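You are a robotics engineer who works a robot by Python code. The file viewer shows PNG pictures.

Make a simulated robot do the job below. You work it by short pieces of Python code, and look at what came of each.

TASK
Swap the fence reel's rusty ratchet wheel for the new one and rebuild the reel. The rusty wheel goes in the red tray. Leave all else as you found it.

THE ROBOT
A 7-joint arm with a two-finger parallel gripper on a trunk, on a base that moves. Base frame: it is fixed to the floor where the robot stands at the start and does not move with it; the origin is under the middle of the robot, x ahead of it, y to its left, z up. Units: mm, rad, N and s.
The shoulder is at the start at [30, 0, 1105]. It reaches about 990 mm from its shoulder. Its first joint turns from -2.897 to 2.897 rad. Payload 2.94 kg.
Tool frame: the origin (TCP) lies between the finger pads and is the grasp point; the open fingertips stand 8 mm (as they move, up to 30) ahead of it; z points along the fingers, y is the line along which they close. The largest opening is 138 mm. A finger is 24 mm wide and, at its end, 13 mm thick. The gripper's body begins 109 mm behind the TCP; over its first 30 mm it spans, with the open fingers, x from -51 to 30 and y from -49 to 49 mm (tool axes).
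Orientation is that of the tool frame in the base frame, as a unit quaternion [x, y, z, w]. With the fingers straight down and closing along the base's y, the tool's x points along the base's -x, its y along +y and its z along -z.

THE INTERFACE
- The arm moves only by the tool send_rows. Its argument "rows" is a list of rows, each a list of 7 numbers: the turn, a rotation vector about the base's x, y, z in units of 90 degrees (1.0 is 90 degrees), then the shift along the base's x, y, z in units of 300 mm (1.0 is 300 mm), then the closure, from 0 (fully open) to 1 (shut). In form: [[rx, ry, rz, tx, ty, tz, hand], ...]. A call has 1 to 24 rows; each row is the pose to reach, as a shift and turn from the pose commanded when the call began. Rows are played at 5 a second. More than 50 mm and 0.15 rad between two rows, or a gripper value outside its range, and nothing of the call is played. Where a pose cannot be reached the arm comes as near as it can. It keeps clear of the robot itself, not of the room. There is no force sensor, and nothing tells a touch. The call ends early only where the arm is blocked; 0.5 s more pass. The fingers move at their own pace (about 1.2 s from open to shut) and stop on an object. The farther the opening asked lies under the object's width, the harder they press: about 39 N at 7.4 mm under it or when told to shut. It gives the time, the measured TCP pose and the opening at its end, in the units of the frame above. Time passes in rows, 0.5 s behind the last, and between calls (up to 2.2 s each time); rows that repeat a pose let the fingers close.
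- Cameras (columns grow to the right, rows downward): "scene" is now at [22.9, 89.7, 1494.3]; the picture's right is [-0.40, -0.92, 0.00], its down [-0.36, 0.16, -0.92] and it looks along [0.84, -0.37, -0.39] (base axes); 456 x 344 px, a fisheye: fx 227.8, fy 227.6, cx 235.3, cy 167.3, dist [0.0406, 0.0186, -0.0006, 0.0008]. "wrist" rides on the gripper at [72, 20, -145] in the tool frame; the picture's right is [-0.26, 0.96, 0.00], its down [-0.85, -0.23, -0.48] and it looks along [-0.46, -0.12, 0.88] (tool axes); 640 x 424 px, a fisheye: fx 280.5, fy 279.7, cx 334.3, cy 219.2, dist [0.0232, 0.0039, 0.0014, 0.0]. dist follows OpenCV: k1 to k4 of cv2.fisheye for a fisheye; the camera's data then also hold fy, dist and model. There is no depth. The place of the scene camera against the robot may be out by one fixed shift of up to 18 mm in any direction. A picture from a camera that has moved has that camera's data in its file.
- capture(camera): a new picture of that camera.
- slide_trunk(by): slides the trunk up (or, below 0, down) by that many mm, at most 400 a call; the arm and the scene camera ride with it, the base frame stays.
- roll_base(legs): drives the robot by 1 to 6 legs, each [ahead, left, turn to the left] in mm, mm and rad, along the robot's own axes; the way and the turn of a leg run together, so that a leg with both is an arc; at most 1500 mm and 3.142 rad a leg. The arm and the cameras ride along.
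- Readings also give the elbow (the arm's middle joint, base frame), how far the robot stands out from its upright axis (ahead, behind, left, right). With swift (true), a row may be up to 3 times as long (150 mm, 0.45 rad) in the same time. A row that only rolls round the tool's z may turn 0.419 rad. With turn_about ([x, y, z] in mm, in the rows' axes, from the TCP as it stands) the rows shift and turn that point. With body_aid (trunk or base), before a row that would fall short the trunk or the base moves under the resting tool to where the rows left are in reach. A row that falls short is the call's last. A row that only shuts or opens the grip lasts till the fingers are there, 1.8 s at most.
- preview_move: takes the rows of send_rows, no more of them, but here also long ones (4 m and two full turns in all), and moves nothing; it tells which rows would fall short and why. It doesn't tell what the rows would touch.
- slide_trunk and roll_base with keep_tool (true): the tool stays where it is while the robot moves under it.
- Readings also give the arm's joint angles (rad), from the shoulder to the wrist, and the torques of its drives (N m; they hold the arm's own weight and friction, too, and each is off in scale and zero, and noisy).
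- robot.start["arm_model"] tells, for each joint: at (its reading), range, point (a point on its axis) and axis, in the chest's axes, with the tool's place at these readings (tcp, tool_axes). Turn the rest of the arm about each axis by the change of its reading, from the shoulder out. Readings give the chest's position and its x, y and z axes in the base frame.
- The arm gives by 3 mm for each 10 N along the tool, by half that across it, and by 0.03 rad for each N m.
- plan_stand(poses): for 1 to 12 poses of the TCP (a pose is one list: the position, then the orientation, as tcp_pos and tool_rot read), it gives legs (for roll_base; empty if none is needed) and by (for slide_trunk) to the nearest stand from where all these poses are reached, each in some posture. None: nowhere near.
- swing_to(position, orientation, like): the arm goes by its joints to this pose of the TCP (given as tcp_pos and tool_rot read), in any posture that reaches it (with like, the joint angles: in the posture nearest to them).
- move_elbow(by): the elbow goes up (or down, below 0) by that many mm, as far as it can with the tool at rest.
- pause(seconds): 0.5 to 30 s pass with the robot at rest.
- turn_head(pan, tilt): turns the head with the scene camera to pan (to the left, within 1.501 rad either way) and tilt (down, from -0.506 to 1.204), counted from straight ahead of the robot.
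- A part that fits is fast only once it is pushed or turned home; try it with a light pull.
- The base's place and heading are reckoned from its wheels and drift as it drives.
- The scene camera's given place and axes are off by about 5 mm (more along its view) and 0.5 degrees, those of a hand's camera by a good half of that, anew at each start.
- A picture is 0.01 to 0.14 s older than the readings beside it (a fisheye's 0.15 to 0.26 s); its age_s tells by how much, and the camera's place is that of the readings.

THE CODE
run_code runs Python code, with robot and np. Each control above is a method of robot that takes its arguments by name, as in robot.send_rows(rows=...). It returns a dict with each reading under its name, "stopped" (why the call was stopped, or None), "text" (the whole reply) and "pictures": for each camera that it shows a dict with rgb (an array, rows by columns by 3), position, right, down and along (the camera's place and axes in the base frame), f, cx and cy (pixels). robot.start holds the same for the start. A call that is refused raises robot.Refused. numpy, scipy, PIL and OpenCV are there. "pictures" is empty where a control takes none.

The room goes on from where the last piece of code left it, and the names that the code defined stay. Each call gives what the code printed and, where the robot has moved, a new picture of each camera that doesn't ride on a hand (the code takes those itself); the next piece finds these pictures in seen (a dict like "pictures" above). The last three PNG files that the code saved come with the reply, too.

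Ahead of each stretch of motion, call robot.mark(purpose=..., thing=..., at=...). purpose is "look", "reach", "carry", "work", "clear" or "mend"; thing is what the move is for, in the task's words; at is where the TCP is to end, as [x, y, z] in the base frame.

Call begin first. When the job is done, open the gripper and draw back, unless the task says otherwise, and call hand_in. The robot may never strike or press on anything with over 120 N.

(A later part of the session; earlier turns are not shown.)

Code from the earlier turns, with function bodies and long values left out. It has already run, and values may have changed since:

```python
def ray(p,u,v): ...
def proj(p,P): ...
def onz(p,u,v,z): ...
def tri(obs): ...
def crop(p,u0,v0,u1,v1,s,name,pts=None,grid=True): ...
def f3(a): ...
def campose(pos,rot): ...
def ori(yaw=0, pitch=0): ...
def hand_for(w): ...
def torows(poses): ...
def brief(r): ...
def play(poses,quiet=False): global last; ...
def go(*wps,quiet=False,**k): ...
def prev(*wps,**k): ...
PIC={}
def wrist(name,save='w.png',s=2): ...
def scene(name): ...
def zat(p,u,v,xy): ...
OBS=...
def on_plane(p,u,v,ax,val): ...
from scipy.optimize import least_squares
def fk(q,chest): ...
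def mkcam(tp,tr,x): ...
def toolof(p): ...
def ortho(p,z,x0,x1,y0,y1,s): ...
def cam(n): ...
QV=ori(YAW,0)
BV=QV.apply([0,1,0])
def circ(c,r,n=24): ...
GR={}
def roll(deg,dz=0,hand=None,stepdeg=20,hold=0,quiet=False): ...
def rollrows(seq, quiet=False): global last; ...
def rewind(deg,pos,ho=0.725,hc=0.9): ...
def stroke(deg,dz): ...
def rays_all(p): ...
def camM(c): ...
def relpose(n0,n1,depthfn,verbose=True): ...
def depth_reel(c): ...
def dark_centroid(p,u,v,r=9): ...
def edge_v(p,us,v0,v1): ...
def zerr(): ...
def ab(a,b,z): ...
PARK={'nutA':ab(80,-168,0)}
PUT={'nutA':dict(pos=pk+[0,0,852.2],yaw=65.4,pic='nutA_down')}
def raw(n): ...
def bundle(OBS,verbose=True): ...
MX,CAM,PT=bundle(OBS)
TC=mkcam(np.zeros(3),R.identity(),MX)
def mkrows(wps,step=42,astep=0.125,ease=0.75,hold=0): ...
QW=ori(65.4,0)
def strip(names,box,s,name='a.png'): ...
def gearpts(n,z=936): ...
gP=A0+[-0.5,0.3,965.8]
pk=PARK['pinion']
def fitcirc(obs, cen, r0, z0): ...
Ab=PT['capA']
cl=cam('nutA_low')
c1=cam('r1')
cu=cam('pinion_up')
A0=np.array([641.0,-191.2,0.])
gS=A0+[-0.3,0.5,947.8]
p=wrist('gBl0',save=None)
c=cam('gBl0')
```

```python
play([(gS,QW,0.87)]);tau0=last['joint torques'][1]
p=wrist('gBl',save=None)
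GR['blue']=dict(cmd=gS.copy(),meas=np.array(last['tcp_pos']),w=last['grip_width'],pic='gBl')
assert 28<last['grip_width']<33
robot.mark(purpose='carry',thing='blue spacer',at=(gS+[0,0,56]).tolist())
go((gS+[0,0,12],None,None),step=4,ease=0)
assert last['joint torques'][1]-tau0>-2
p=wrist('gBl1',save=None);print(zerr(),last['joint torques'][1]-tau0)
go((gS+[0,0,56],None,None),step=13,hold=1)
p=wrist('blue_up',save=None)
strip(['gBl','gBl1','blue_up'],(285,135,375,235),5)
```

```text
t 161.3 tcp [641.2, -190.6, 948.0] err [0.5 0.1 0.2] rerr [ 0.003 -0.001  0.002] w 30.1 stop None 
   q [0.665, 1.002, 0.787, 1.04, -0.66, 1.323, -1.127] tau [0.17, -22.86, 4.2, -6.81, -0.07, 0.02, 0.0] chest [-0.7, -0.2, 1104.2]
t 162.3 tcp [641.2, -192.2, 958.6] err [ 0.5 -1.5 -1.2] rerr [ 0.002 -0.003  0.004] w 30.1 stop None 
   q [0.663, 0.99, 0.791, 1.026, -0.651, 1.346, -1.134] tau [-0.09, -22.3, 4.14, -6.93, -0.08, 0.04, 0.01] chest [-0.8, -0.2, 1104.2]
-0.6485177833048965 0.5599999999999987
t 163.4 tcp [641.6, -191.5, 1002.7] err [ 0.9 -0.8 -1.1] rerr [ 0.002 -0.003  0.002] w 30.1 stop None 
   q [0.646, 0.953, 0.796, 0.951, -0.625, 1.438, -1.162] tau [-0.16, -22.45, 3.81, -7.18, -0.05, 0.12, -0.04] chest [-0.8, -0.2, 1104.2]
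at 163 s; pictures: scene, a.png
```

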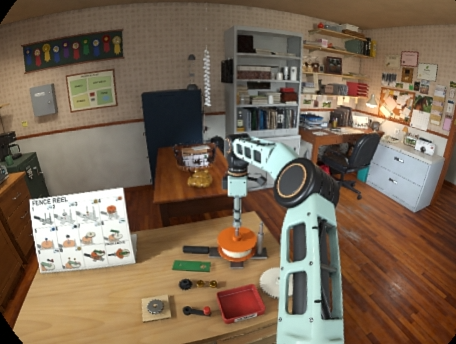

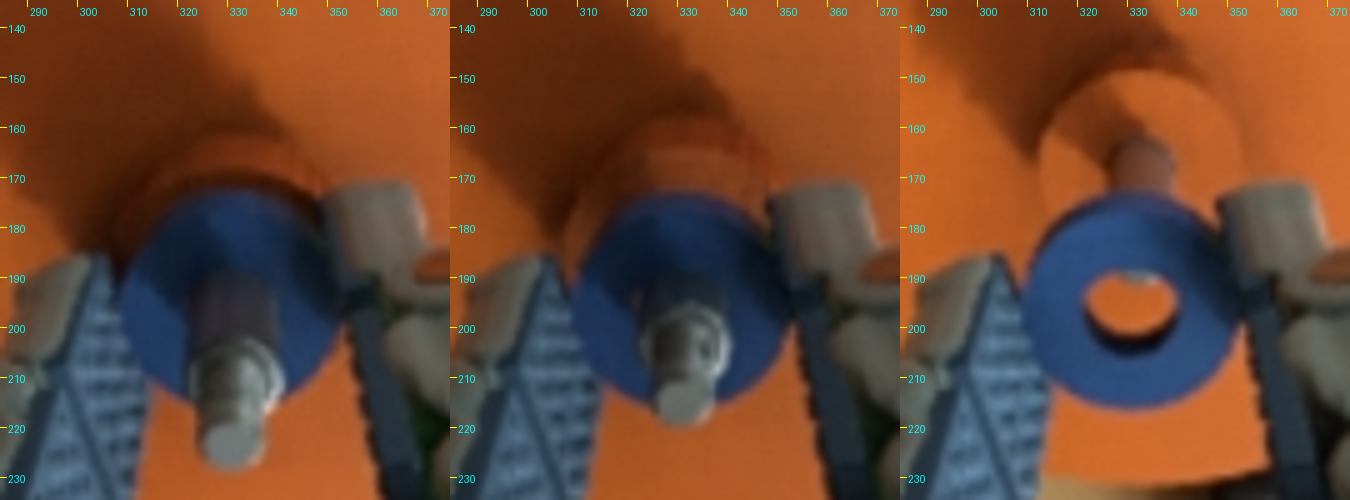

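```python
print('card corner',tri([(cam('card'),147.3,42.3),(cam('W0'),558.8,293.3)]),onz(cam('gA9'),104.5,243,822).round(),onz(cam('pinion_up'),0,0,820).round())
PARK['blue']=ab(230,-165,0);pk=PARK['blue'];print(pk)
robot.mark(purpose='carry',thing='blue spacer',at=(pk+[0,0,852]).tolist())
go((gS+[-6,25,60],None,None),(pk+[10,-55,975],QW,None),(pk+[0,0,898],QW,None),(pk+[0,0,851.3],QW,None),hold=1)
print(zerr())
p=wrist('blue_down',save=None)
PUT['blue']=dict(pos=pk+[0,0,851.5],yaw=65.4,pic='blue_down')
assert -1.5<zerr()<3
robot.mark(purpose='clear',thing='blue spacer',at=(pk+[0,0,890]).tolist())
play([(pk+[0,0,851.3],QW,0.66)],quiet=True)
p=wrist('blue_rel',save=None)
gO=A0+[-0.2,0.2,932.5]
robot.mark(purpose='reach',thing='orange spool',at=gO.tolist())
go((pk+[0,0,895],QW,None),(pk+[12,-60,980],QW,0.63),(A0+[-6,25,1008],QW,0.62),(gO+[0,0,45],QW,0.62),quiet=True)
go((gO,QW,0.62),step=15,hold=1);print(zerr())
p=wrist('gSp0',save='b.png');c=cam('gSp0')
crop(p,285,145,375,255,9,'a.png',proj(c,np.vstack([circ(A0+[0,0,915],18),circ(A0+[0,0,899.5],18),A0+[0,0,959.3]])))
strip(['blue_down','blue_rel'],(285,125,375,235),5,'c.png')
```

```text
card corner (array([726.4, 209.5, 823. ]), [[0.1, -2.7], [-0.1, 1.6]]) [727. 210. 822.] [ 882. -850.  820.]
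[586.72062423  86.6106358    0.        ]
t 165.7 tcp [590.1, 83.7, 851.4] err [ 3.4 -2.9  0.1] rerr [0.    0.    0.002] w 30.1 stop None 
   q [0.326, 0.948, 0.749, 1.501, -0.724, 0.988, -0.517] tau [0.61, -19.69, 4.31, -5.06, 0.0, 0.13, 0.05] chest [0.2, -0.4, 1105.1]
-0.2750949390115238
t 170.3 tcp [641.4, -190.6, 931.9] err [ 0.6  0.4 -0.6] rerr [0. 0. 0.] w 51.5 stop None 
   q [0.654, 1.018, 0.759, 1.049, -0.654, 1.293, -1.127] tau [0.4, -23.59, 4.01, -6.52, -0.13, -0.03, 0.04] chest [0.4, -0.4, 1105.3]
-0.754866364723739
at 170 s; pictures: scene, b.png, a.png, c.png
```

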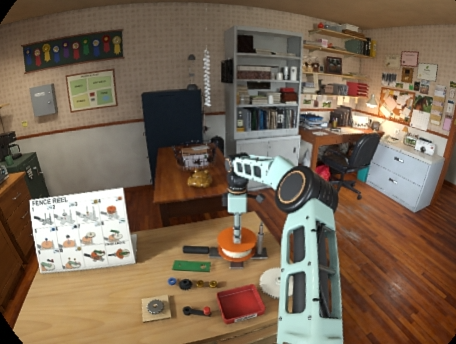

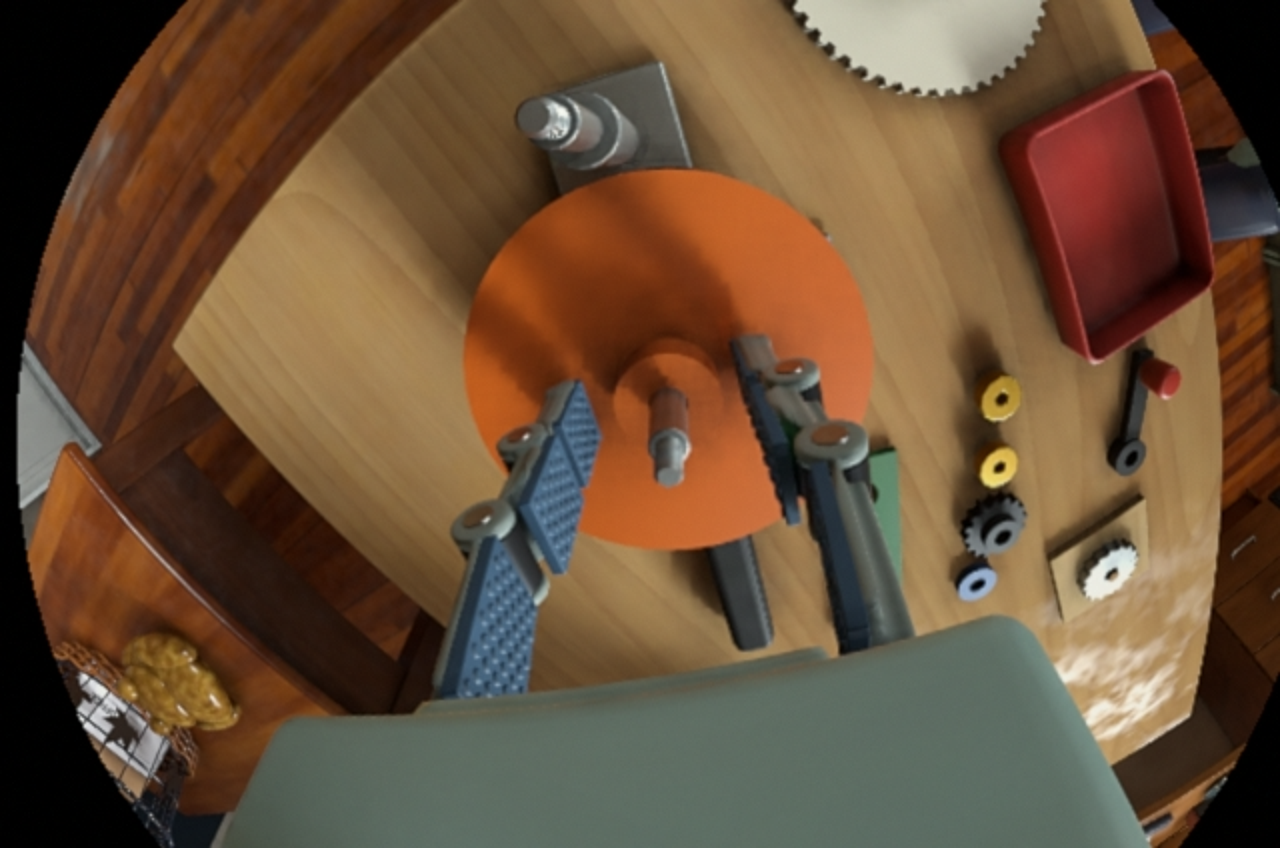

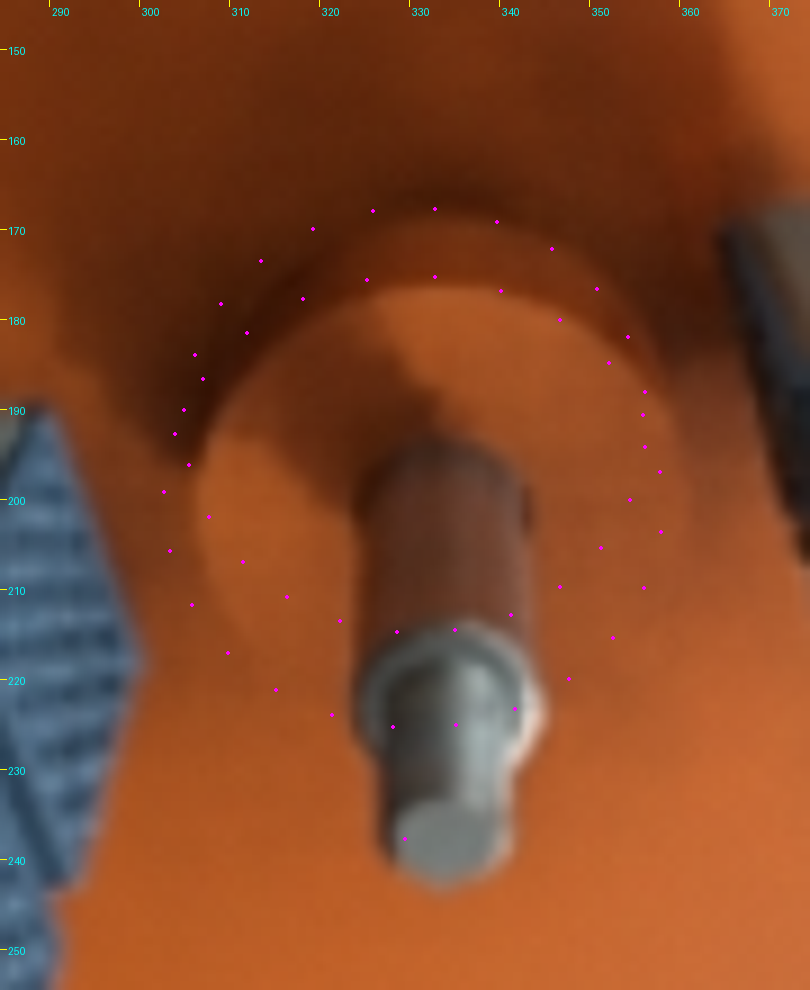

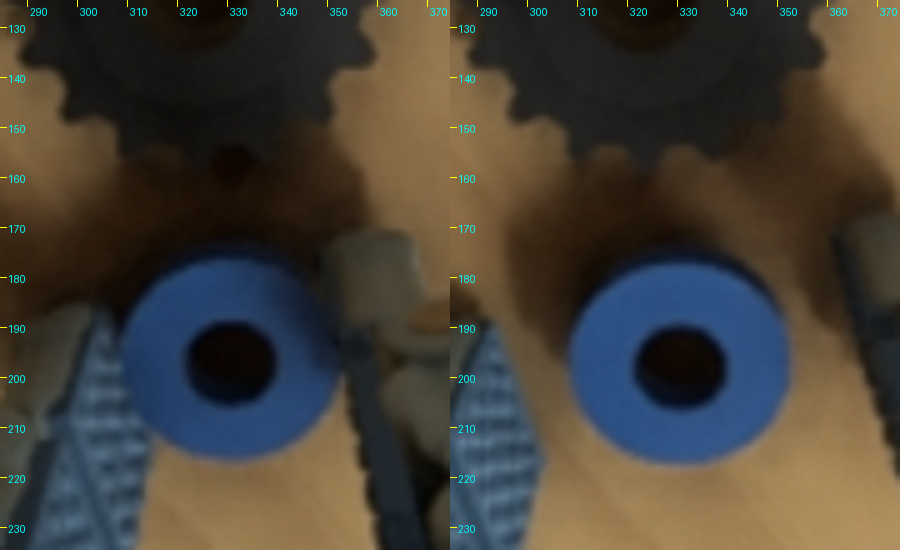

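```python
def tz(): 
    p_,_=fk(last['joint angles'],np.array(last['chest position']));return (p_[2]+last['tcp_pos'][2])/2
def intool(u,v,zw,z=None): 
    d=ray(TC,u,v);val=(tz() if z is None else z)-zw;return TC['position']+d*(val-TC['position'][2])/d[2]
e1=intool(333.8,238.2,959.3);e2=intool(333.4,201.3,915);print(e1.round(1),e2.round(1))
e=(e1+e2)/2;e[2]=0
gO=gO+QW.apply(e)*0.9;print(gO)
play([(gO,QW,0.66),(gO,QW,0.66)],quiet=True)
p=wrist('gSp1',save=None)
play([(gO,QW,0.84)]);tau0=last['joint torques'][1]
p=wrist('gSp',save=None)
GR['spool']=dict(cmd=gO.copy(),meas=np.array(last['tcp_pos']),w=last['grip_width'],pic='gSp')
robot.mark(purpose='carry',thing='orange spool',at=(gO+[0,0,20]).tolist())
go((gO+[0,0,20],None,None),step=5,ease=0)
p=wrist('gSp2',save='b.png');print(zerr(),last['joint torques'][1]-tau0)
strip(['gSp1','gSp','gSp2'],(285,145,375,255),5)
```

```text
[  0.    2.2 -27.6] [ 0.2  2.  16.7]
[ 639.03185739 -190.31495523  932.5       ]
t 171.7 tcp [639.9, -191.6, 932.1] err [ 0.9 -1.3 -0.4] rerr [-0.002 -0.001  0.002] w 36.0 stop None 
   q [0.67, 1.023, 0.791, 1.061, -0.681, 1.297, -1.114] tau [0.09, -22.27, 4.28, -6.64, -0.02, 0.21, -0.02] chest [0.5, -0.1, 1106.1]
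t 172.8 tcp [640.1, -192.0, 950.3] err [ 1.1 -1.7 -2.2] rerr [-0.002 -0.001  0.   ] w 36.0 stop None 
   q [0.668, 1.0, 0.796, 1.047, -0.668, 1.326, -1.121] tau [0.42, -25.59, 5.04, -6.89, 0.13, 0.7, 0.02] chest [0.9, -0.2, 1104.8]
-2.617982466364424 -3.3200000000000003
at 173 s; pictures: scene, b.png, a.png
```

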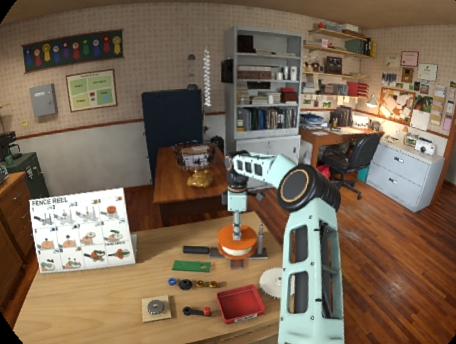

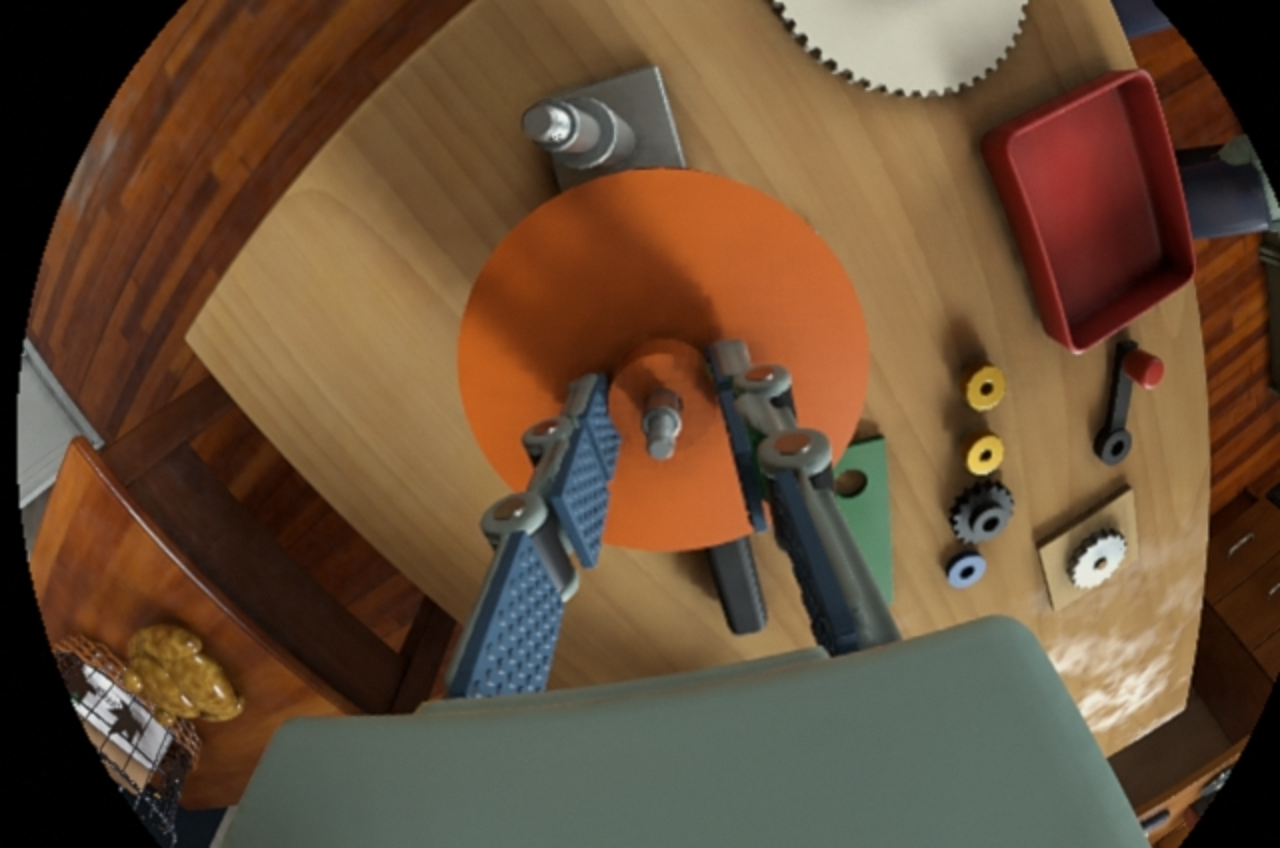

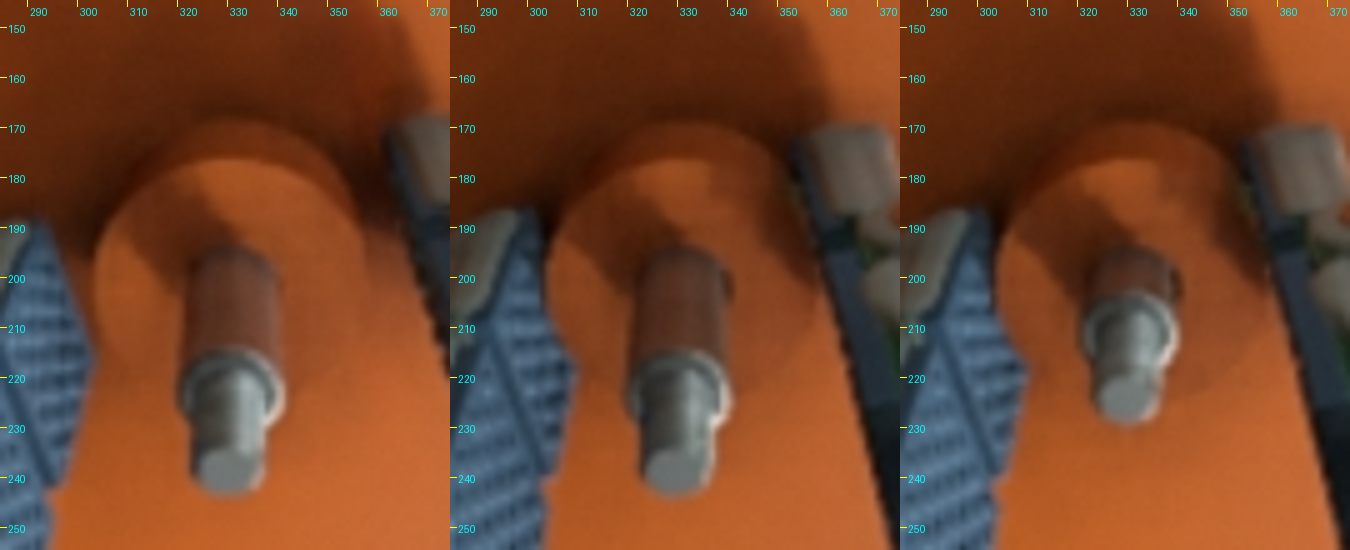

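```python
for u,v in [(90,71),(130,88),(160,135),(170.5,190),(160,232)]:
    s=least_squares(lambda z:np.linalg.norm(onz(cl,u,v,z[0])[:2]-Ab[:2])-75,[850]);print(s.x.round(1),end=' ')
gO2=gO+0.5*BV
robot.mark(purpose='carry',thing='orange spool',at=(gO2+[0,0,130]).tolist())
go((gO2+[0,0,70],None,None),step=12,ease=0);print(zerr(),last['joint torques'][1]-tau0)
assert last['joint torques'][1]-tau0>-6
go((gO2+[0,0,130],None,None),step=15,hold=1);print(zerr(),last['joint torques'][1]-tau0)
p=wrist('spool_up',save='b.png');S=scene('S_spool');crop(S,195,185,285,275,10,'a.png')
```

```text
[849.] [848.2] [849.1] [849.3] [844.7] t 174.4 tcp [640.3, -191.4, 1001.9] err [ 0.8 -0.9 -0.6] rerr [ 0.003 -0.001  0.002] w 36.0 stop None 
   q [0.653, 0.955, 0.805, 0.962, -0.634, 1.435, -1.157] tau [1.61, -25.58, 3.99, -7.95, -0.51, 0.25, 0.02] chest [0.7, -0.1, 1104.8]
-0.6189072363893047 -3.3099999999999987
t 175.7 tcp [638.7, -192.3, 1063.1] err [-0.8 -1.8  0.6] rerr [ 0.001 -0.002  0.004] w 36.0 stop None 
   q [0.611, 0.922, 0.801, 0.824, -0.609, 1.574, -1.199] tau [0.17, -25.15, 4.05, -7.76, -0.06, -0.07, 0.02] chest [0.5, -0.2, 1104.8]
-0.6236394542991093 -2.879999999999999
at 176 s; pictures: scene, b.png, a.png
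```

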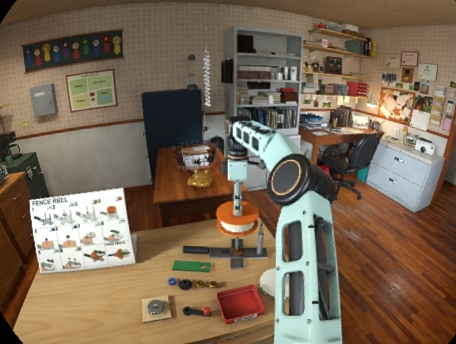

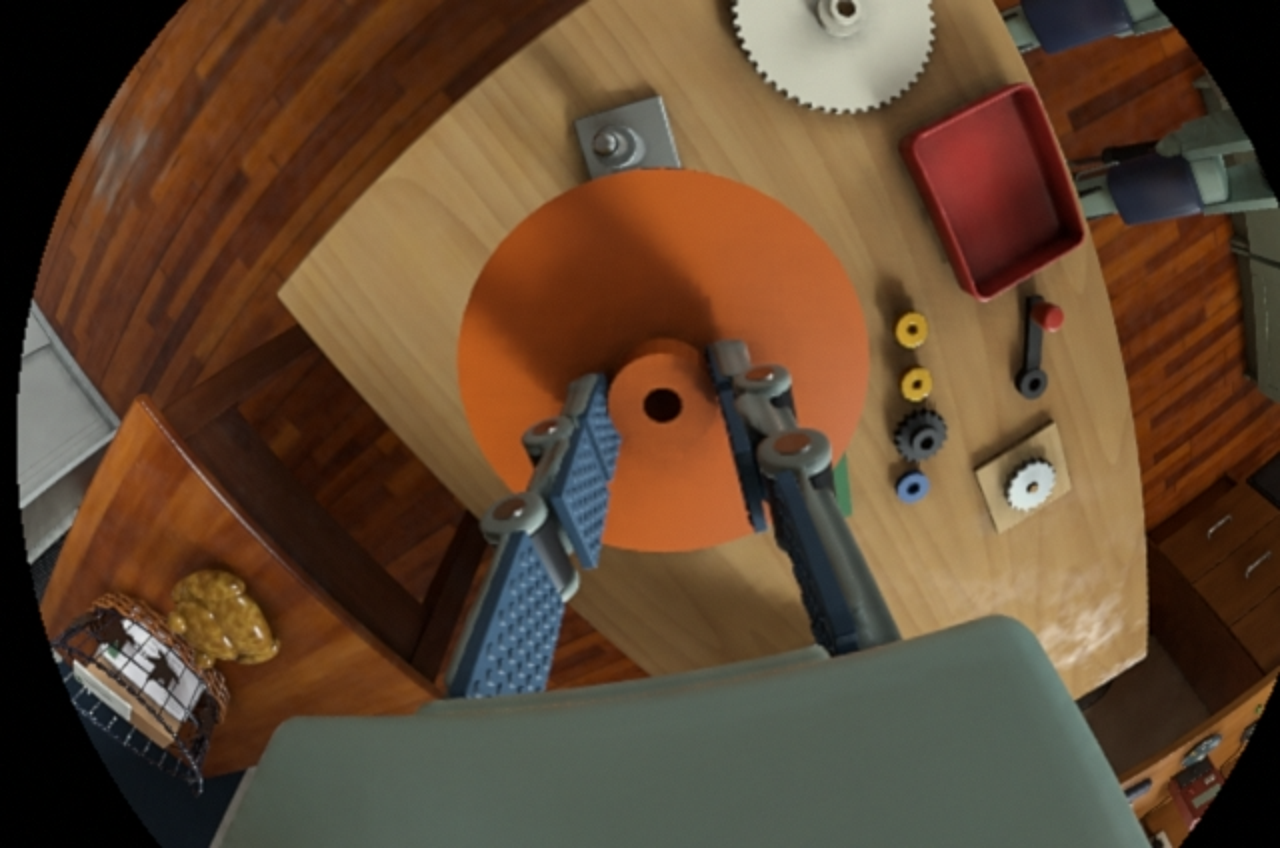

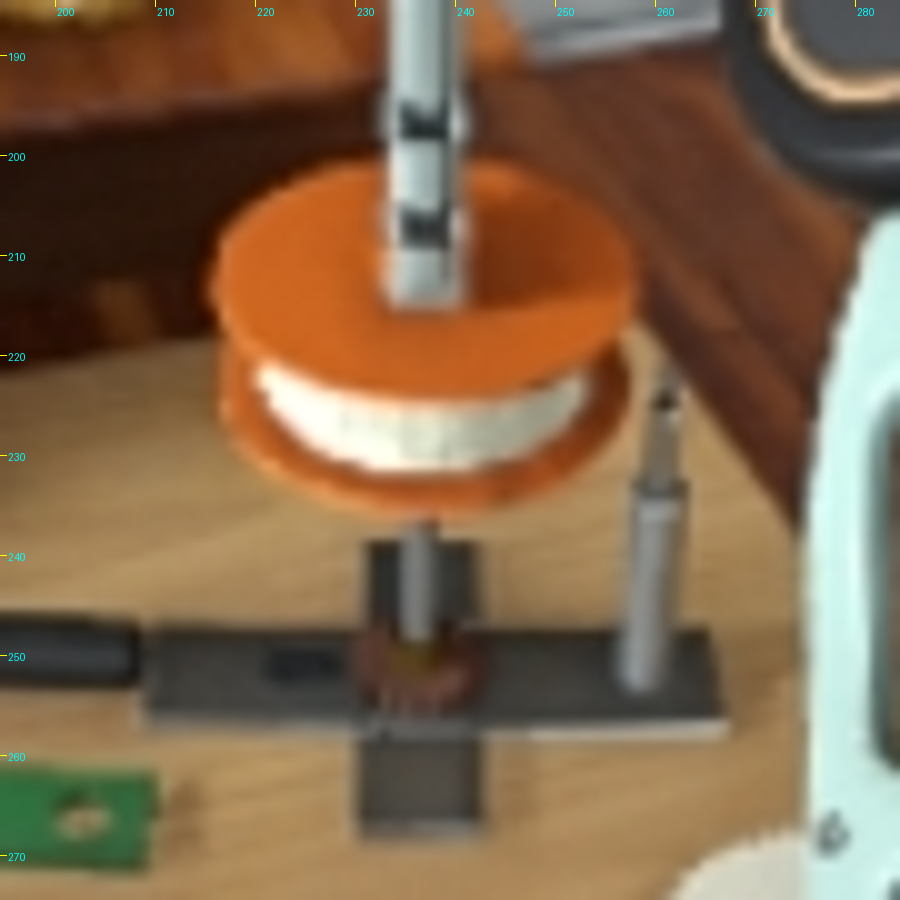

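```python
PARK['spool']=np.array([631,192,0.]);pk=PARK['spool']
robot.mark(purpose='carry',thing='orange spool',at=(pk+[0,0,903]).tolist())
go((gO2+[0,45,134],None,None),(pk+[0,-70,1035],QW,None),(pk+[0,0,965],QW,None),(pk+[0,0,915],QW,None));print(zerr())
p=wrist('spool_low',save='b.png');t1=last['joint torques'][1]
assert zerr()<1.5
go((pk+[0,0,902],None,None),step=5,hold=1);print(zerr(),last['joint torques'][1]-t1)
p=wrist('spool_down',save=None);S=scene('S2');crop(S,110,220,290,330,7,'a.png')
```

```text
t 178.8 tcp [630.8, 189.2, 913.5] err [-0.2 -2.8 -1.5] rerr [ 0.001 -0.002  0.004] w 36.0 stop None 
   q [0.08, 1.009, 0.778, 1.143, -0.681, 1.237, -0.48] tau [-0.13, -24.76, 5.28, -7.98, 0.01, 0.12, -0.03] chest [0.8, -0.9, 1104.0]
-1.3986246672112657
t 179.9 tcp [631.9, 191.5, 902.3] err [ 0.9 -0.5  0.3] rerr [-0.001  0.002  0.004] w 36.0 stop None 
   q [0.072, 1.03, 0.77, 1.133, -0.686, 1.225, -0.482] tau [0.07, -23.84, 5.28, -7.28, 0.08, 0.11, -0.03] chest [0.7, -1.0, 1104.0]
0.39561871450155195 0.9200000000000017
at 180 s; pictures: scene, b.png, a.png
```

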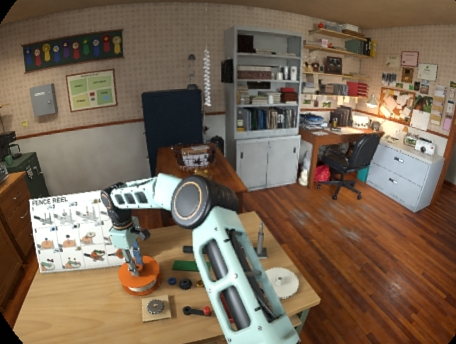

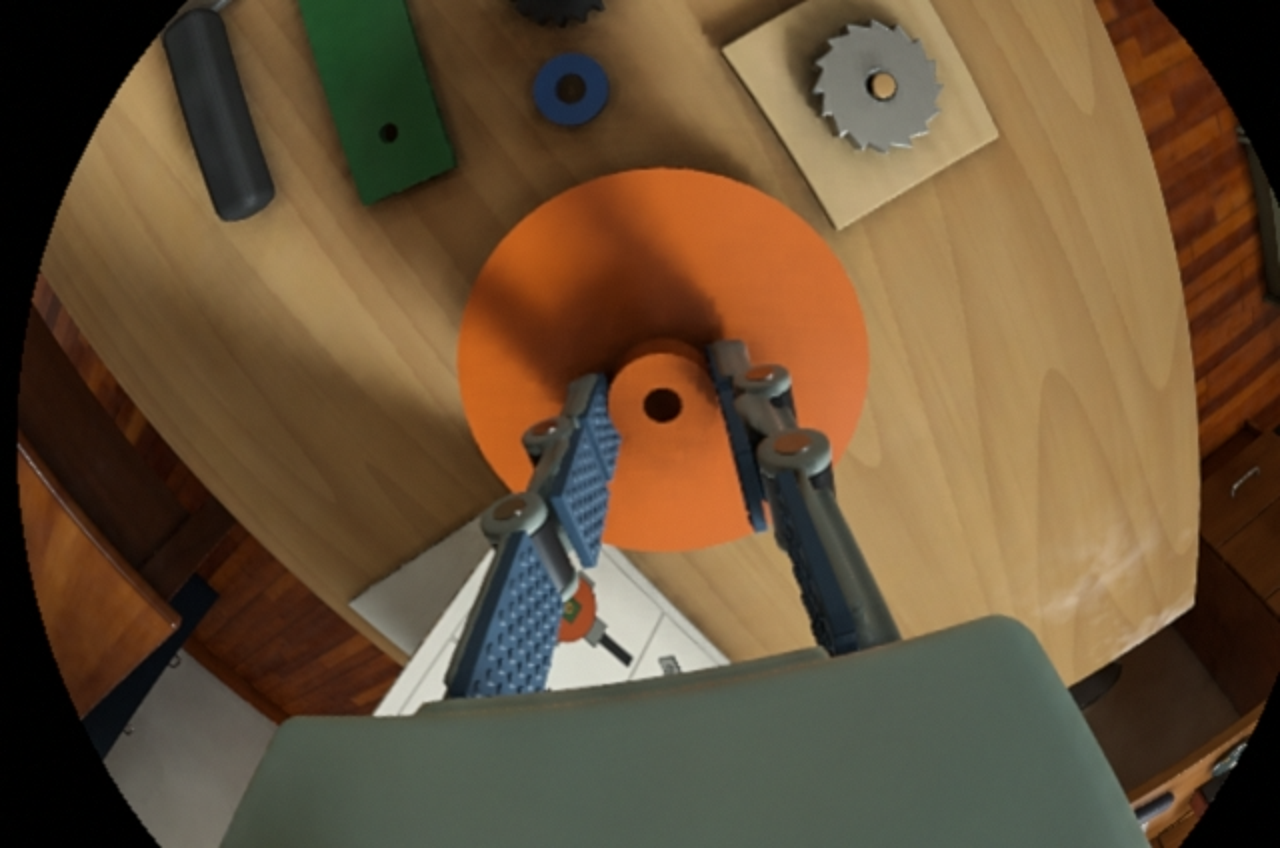

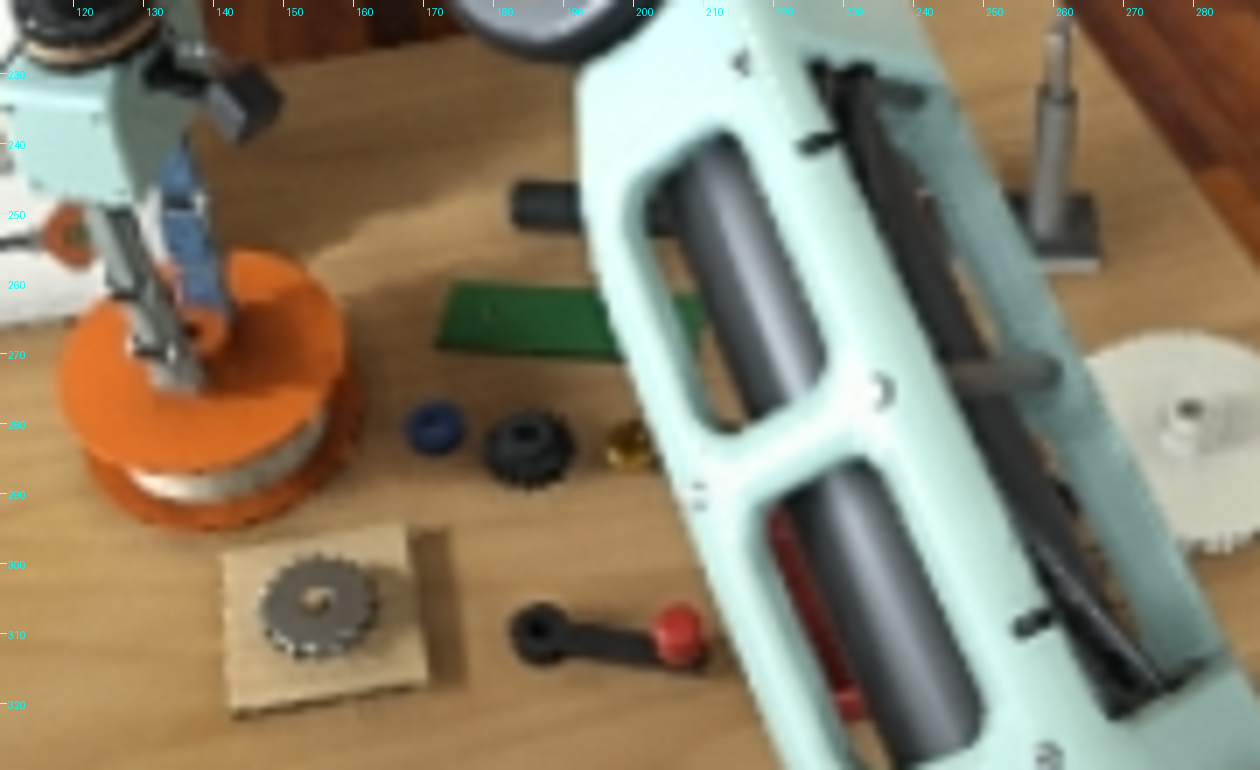

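```python
play([(pk+[0,0,900.5],QW,0.84)]);print(zerr(),last['joint torques'][1]-t1)
PUT['spool']=dict(pos=pk+[0,0,902],yaw=65.4,pic='spool_down')
robot.mark(purpose='clear',thing='orange spool',at=(pk+[0,0,945]).tolist())
play([(pk+[0,0,901],QW,0.62)],quiet=True)
p=wrist('spool_rel',save=None)
A0=np.array([640.6,-191.3,0.])
robot.mark(purpose='reach',thing='brass spacer',at=(A0+[0,0,868]).tolist())
go((pk+[0,0,945],ori(63,0),None),(np.array([622,90,990.]),ori(10,0),None),(np.array([612,-60,1005.]),ori(-62,0),0.66),astep=0.14,hold=1)
p=wrist('way1',save='b.png')
go((A0+[-4,15,1008],ori(-105,0),0.66),(A0+[0,0,975],QV,0.66),astep=0.14,hold=1)
p=wrist('pBs',save='a.png')
```

```text
t 180.3 tcp [632.0, 191.5, 902.1] err [ 1.  -0.5  1.6] rerr [0.002 0.001 0.004] w 36.0 stop None 
   q [0.072, 1.031, 0.77, 1.129, -0.684, 1.229, -0.483] tau [-0.47, -21.49, 4.25, -6.37, 0.07, 0.18, -0.06] chest [0.5, -1.1, 1104.1]
2.0850096221390686 3.270000000000003
t 185.1 tcp [612.3, -61.2, 1002.3] err [ 0.3 -1.2 -2.7] rerr [ 0.003 -0.002 -0.005] w 47.3 stop None 
   q [0.339, 0.684, 0.386, 1.283, -0.253, 1.223, 1.138] tau [0.09, -20.06, 1.65, -8.2, -0.06, 0.08, -0.04] chest [-0.2, 0.3, 1105.7]
t 187.4 tcp [639.9, -192.2, 973.6] err [-0.7 -0.9 -1.4] rerr [0.003 0.002 0.002] w 47.3 stop None 
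   q [0.393, 0.869, 0.18, 0.998, -0.138, 1.29, 1.763] tau [-0.16, -23.63, 0.42, -8.52, -0.07, 0.09, -0.04] chest [-0.2, 0.3, 1106.1]
at 187 s; pictures: scene, b.png, a.png
```

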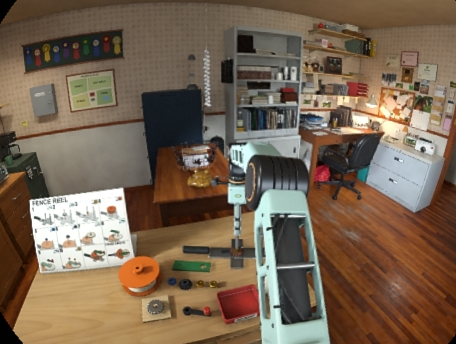

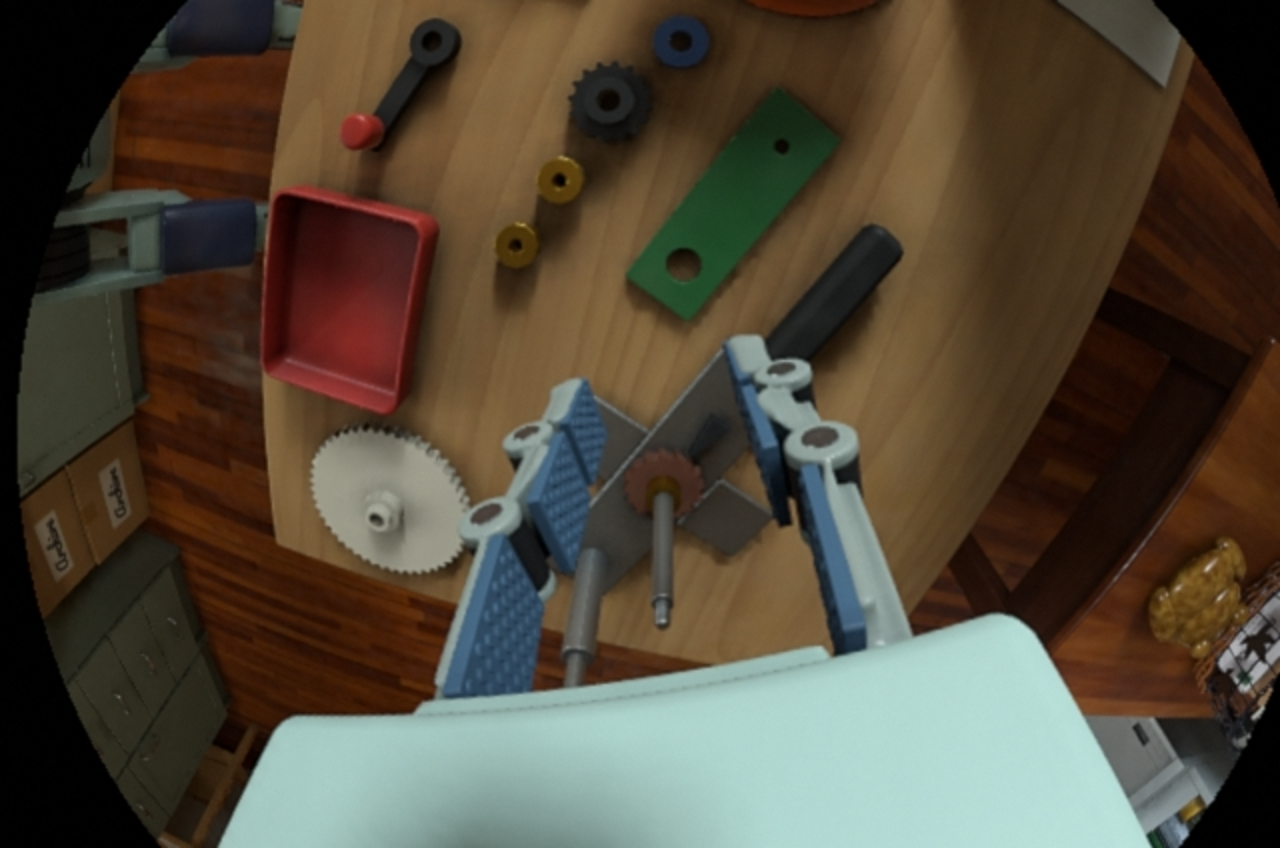

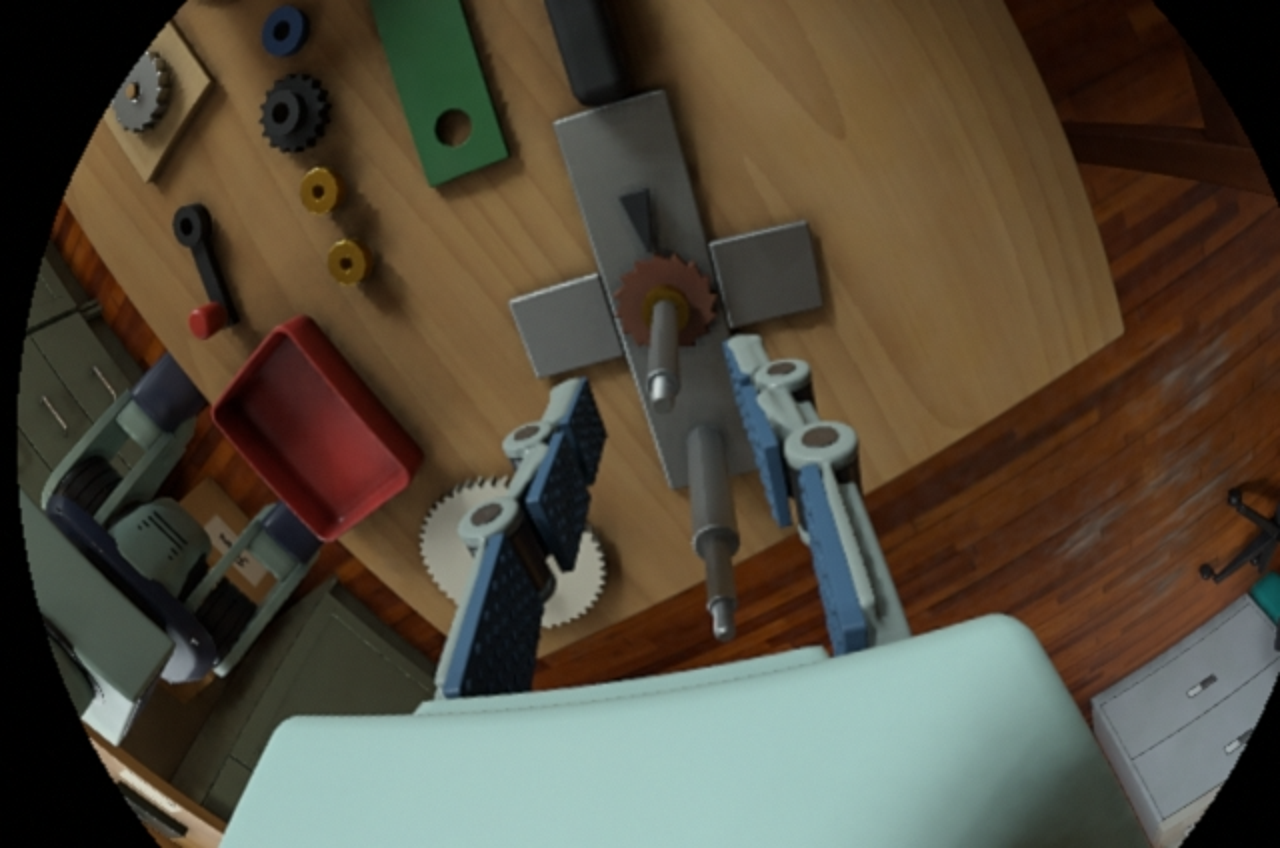

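```python
c1=cam('way1');c2=cam('pBs')
print(tri([(c1,331.2,311),(c2,330.7,202)]))
q=dict(PIC['way1']);q['rgb']=np.clip(q['rgb']*1.9,0,255).astype(np.uint8);crop(q,300,200,375,320,10,'a.png')
q=dict(PIC['pBs']);q['rgb']=np.clip(q['rgb']*1.7,0,255).astype(np.uint8);crop(q,290,85,375,215,10,'b.png')
crop(PIC['spool_low'],395,0,485,90,10,'c.png')
```

```text
(array([ 640.4, -191.8,  955.8]), [[-0.6, 0.4], [0.2, -1.1]])
at 187 s; pictures: a.png, b.png, c.png
```

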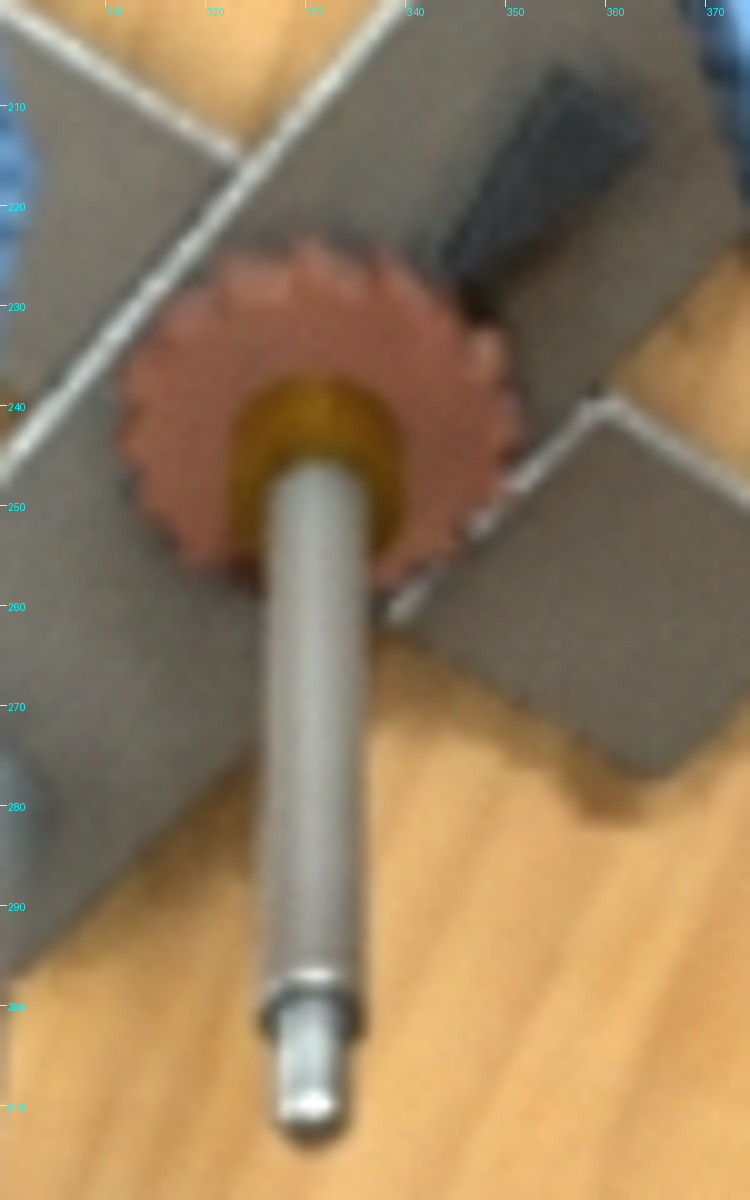

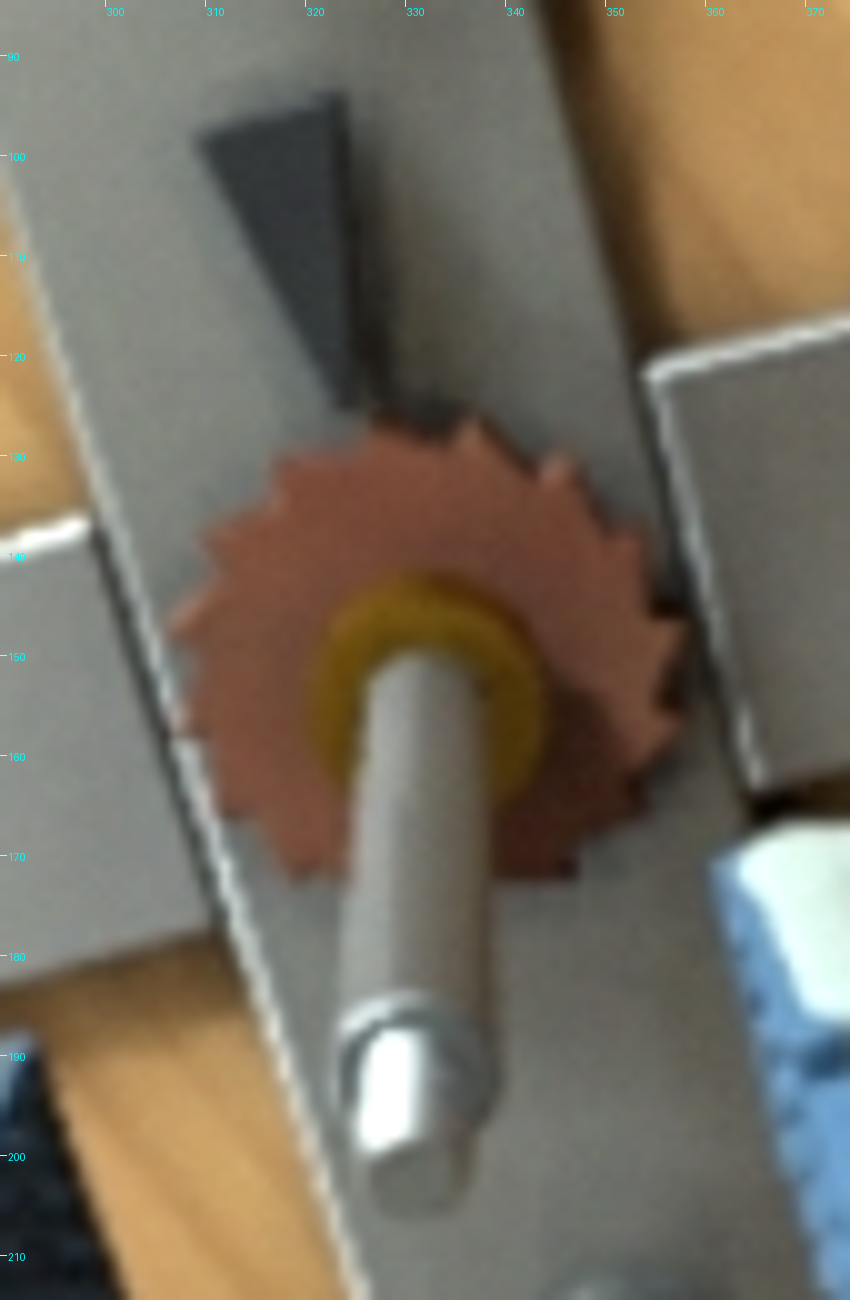

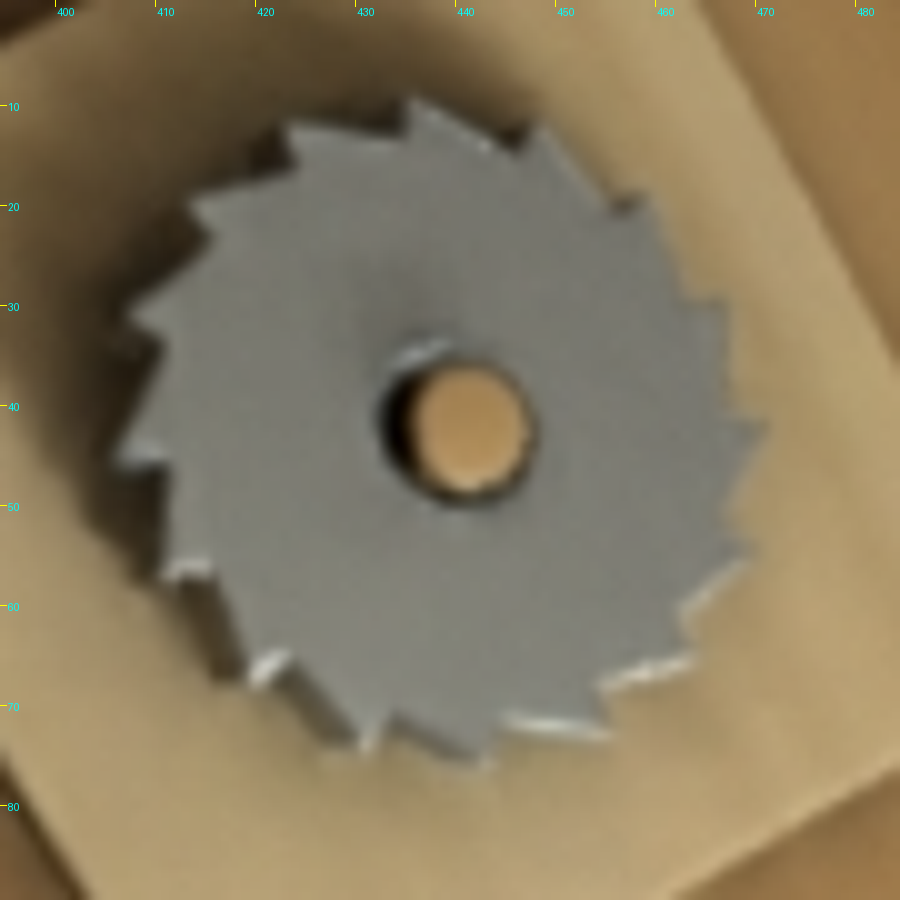

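```python
OBS2={k:list(v) for k,v in OBS.items()}
OBS2['pl1']+=[('pBs',277.3,61.5)];OBS2['pl2']+=[('pBs',331.7,45.3)];OBS2['foot1']+=[('pBs',255.2,150)]
OBS2['tNR']+=[('way1',138.3,272)];OBS2['tFR']+=[('pBs',561.5,165)]
OBS2['tipA']=[('way1',330.7,311),('pBs',331,202.3),('pB',223.2,137.5),('pGe',356.7,271.3),('gSp0',333.8,238.2),('pPi',335.2,189)]
OBS2['tipB']=[('pGe',330.3,193.3),('pBs',362,315),('pCr',332.5,195),('gSp0',267,58.5),('pB',328.4,191.2)]
OBS2['fB']=[('way1',359.7,239.7),('pBs',354.6,121.8)]
OBS2['pawl']=[('way1',364.5,213.5),('pBs',322.5,95)]
OBS2['peg']+=[('spool_low',441.5,42.2),('pBs',65.5,45.5)]
OBS2['blk1']+=[('pBs',75,90.5)];OBS2['blk3']+=[('spool_low',419.5,113.5)];OBS2['blk2']+=[('spool_low',498.5,68)]
OBS2['nA']=[('way1',258,122),('pBs',173,131.5),('gSp0',500,199.5)]
OBS2['tNR']+=[];OBS2['tFR']+=[('gSp0',87,173),('pGe',144.5,205.5),('pPi',117.5,158),('pCr',144.5,205.5)]
MX2,CAM2,PT2=bundle(OBS2)
```

```text
cost 48.45233019979716 mount [ 2.136   2.6796 -3.5894 -0.0012 -0.0002  0.0026] finger [11.63  7.64 29.35]
W0 [ 0.427  0.161 -0.561 -0.001  0.     0.   ]
gA [-0.419  0.228  0.058  0.     0.    -0.   ]
gA7 [-0.427 -0.227 -1.243  0.001  0.001 -0.03 ]
gA8 [ 1.456 -1.296 -1.772  0.     0.001 -0.05 ]
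gA9 [ 0.836 -0.814 -1.034  0.    -0.001 -0.03 ]
gSp0 [ 0.892 -1.741  0.623 -0.001 -0.    -0.   ]
nutA_low [-0.78   0.859  0.239 -0.     0.001  0.001]
pB [ 0.367  0.19   1.558 -0.     0.002  0.012]
pBs [ 0.275  0.575  0.202 -0.     0.001 -0.001]
pCr [-0.927  0.214 -0.112  0.    -0.001  0.003]
pGe [-0.565  0.959  0.021  0.001 -0.     0.003]
pPi [ 0.593 -0.072  0.122 -0.     0.001 -0.004]
r1 [ 0.656  0.696 -2.814 -0.001 -0.    -0.001]
r2 [-2.012 -0.079 -1.183  0.    -0.004  0.001]
spool_low [-0.508  0.16   0.325  0.     0.001 -0.   ]
way1 [ 0.512 -0.501  0.81  -0.    -0.    -0.001]
capA [ 641.6 -191.3  962.4]
capB [ 604.1 -272.4  976. ]
br1 [ 630.7 -158.4  948.6]
br2 [ 673.5 -178.   948.3]
br3 [ 572.1 -286.1  948.4]
knob [ 577.  -330.7  980.5]
pl1 [660.3 -80.2 824. ]
pl2 [ 712.6 -104.1  824.5]
tFR [ 880.7 -395.8  819.7]
tNR [ 311.3 -346.4  819.8]
peg [492.4 157.9 838.6]
blk1 [444.5 118.3 822.6]
blk2 [451.9 206.7 824. ]
blk3 [540.  198.3 824.6]
foot1 [ 575.6 -134.5  822.7]
foot2 [ 555.6 -179.6  821.3]
br4 [ 614.8 -305.2  949.2]
tipA [ 640.9 -190.8  958.7]
tipB [ 603.8 -271.9  977.2]
fB [ 678.7 -181.4  826. ]
pawl [ 672.2 -138.   832.3]
nA [523.1 -49.3 832.8]
at 187 s; pictures: none, as the robot has not moved
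```

```python
CAM.update(CAM2);PT.update(PT2)
A0=np.array([640.9,-191.0,0.]);B0=np.array([603.8,-272.2,0.])
pts=np.vstack([circ(A0+[0,0,833],28,32),circ(A0+[0,0,833],12,20),circ(A0+[0,0,849],12,20)])
q=dict(PIC['way1']);q['rgb']=np.clip(q['rgb']*1.9,0,255).astype(np.uint8);crop(q,305,215,360,270,16,'a.png',proj(CAM['way1'],pts))
q=dict(PIC['pBs']);q['rgb']=np.clip(q['rgb']*1.7,0,255).astype(np.uint8);crop(q,300,118,365,183,14,'b.png',proj(CAM['pBs'],pts))
W1=np.array([492.4,157.9,0.])
crop(PIC['spool_low'],395,0,485,90,10,'c.png',proj(CAM['spool_low'],np.vstack([circ(W1+[0,0,832],28,32),circ(W1+[0,0,832],6.5,12),circ(W1+[0,0,824],28,32)])))
```

```text
at 187 s; pictures: a.png, b.png, c.png
```

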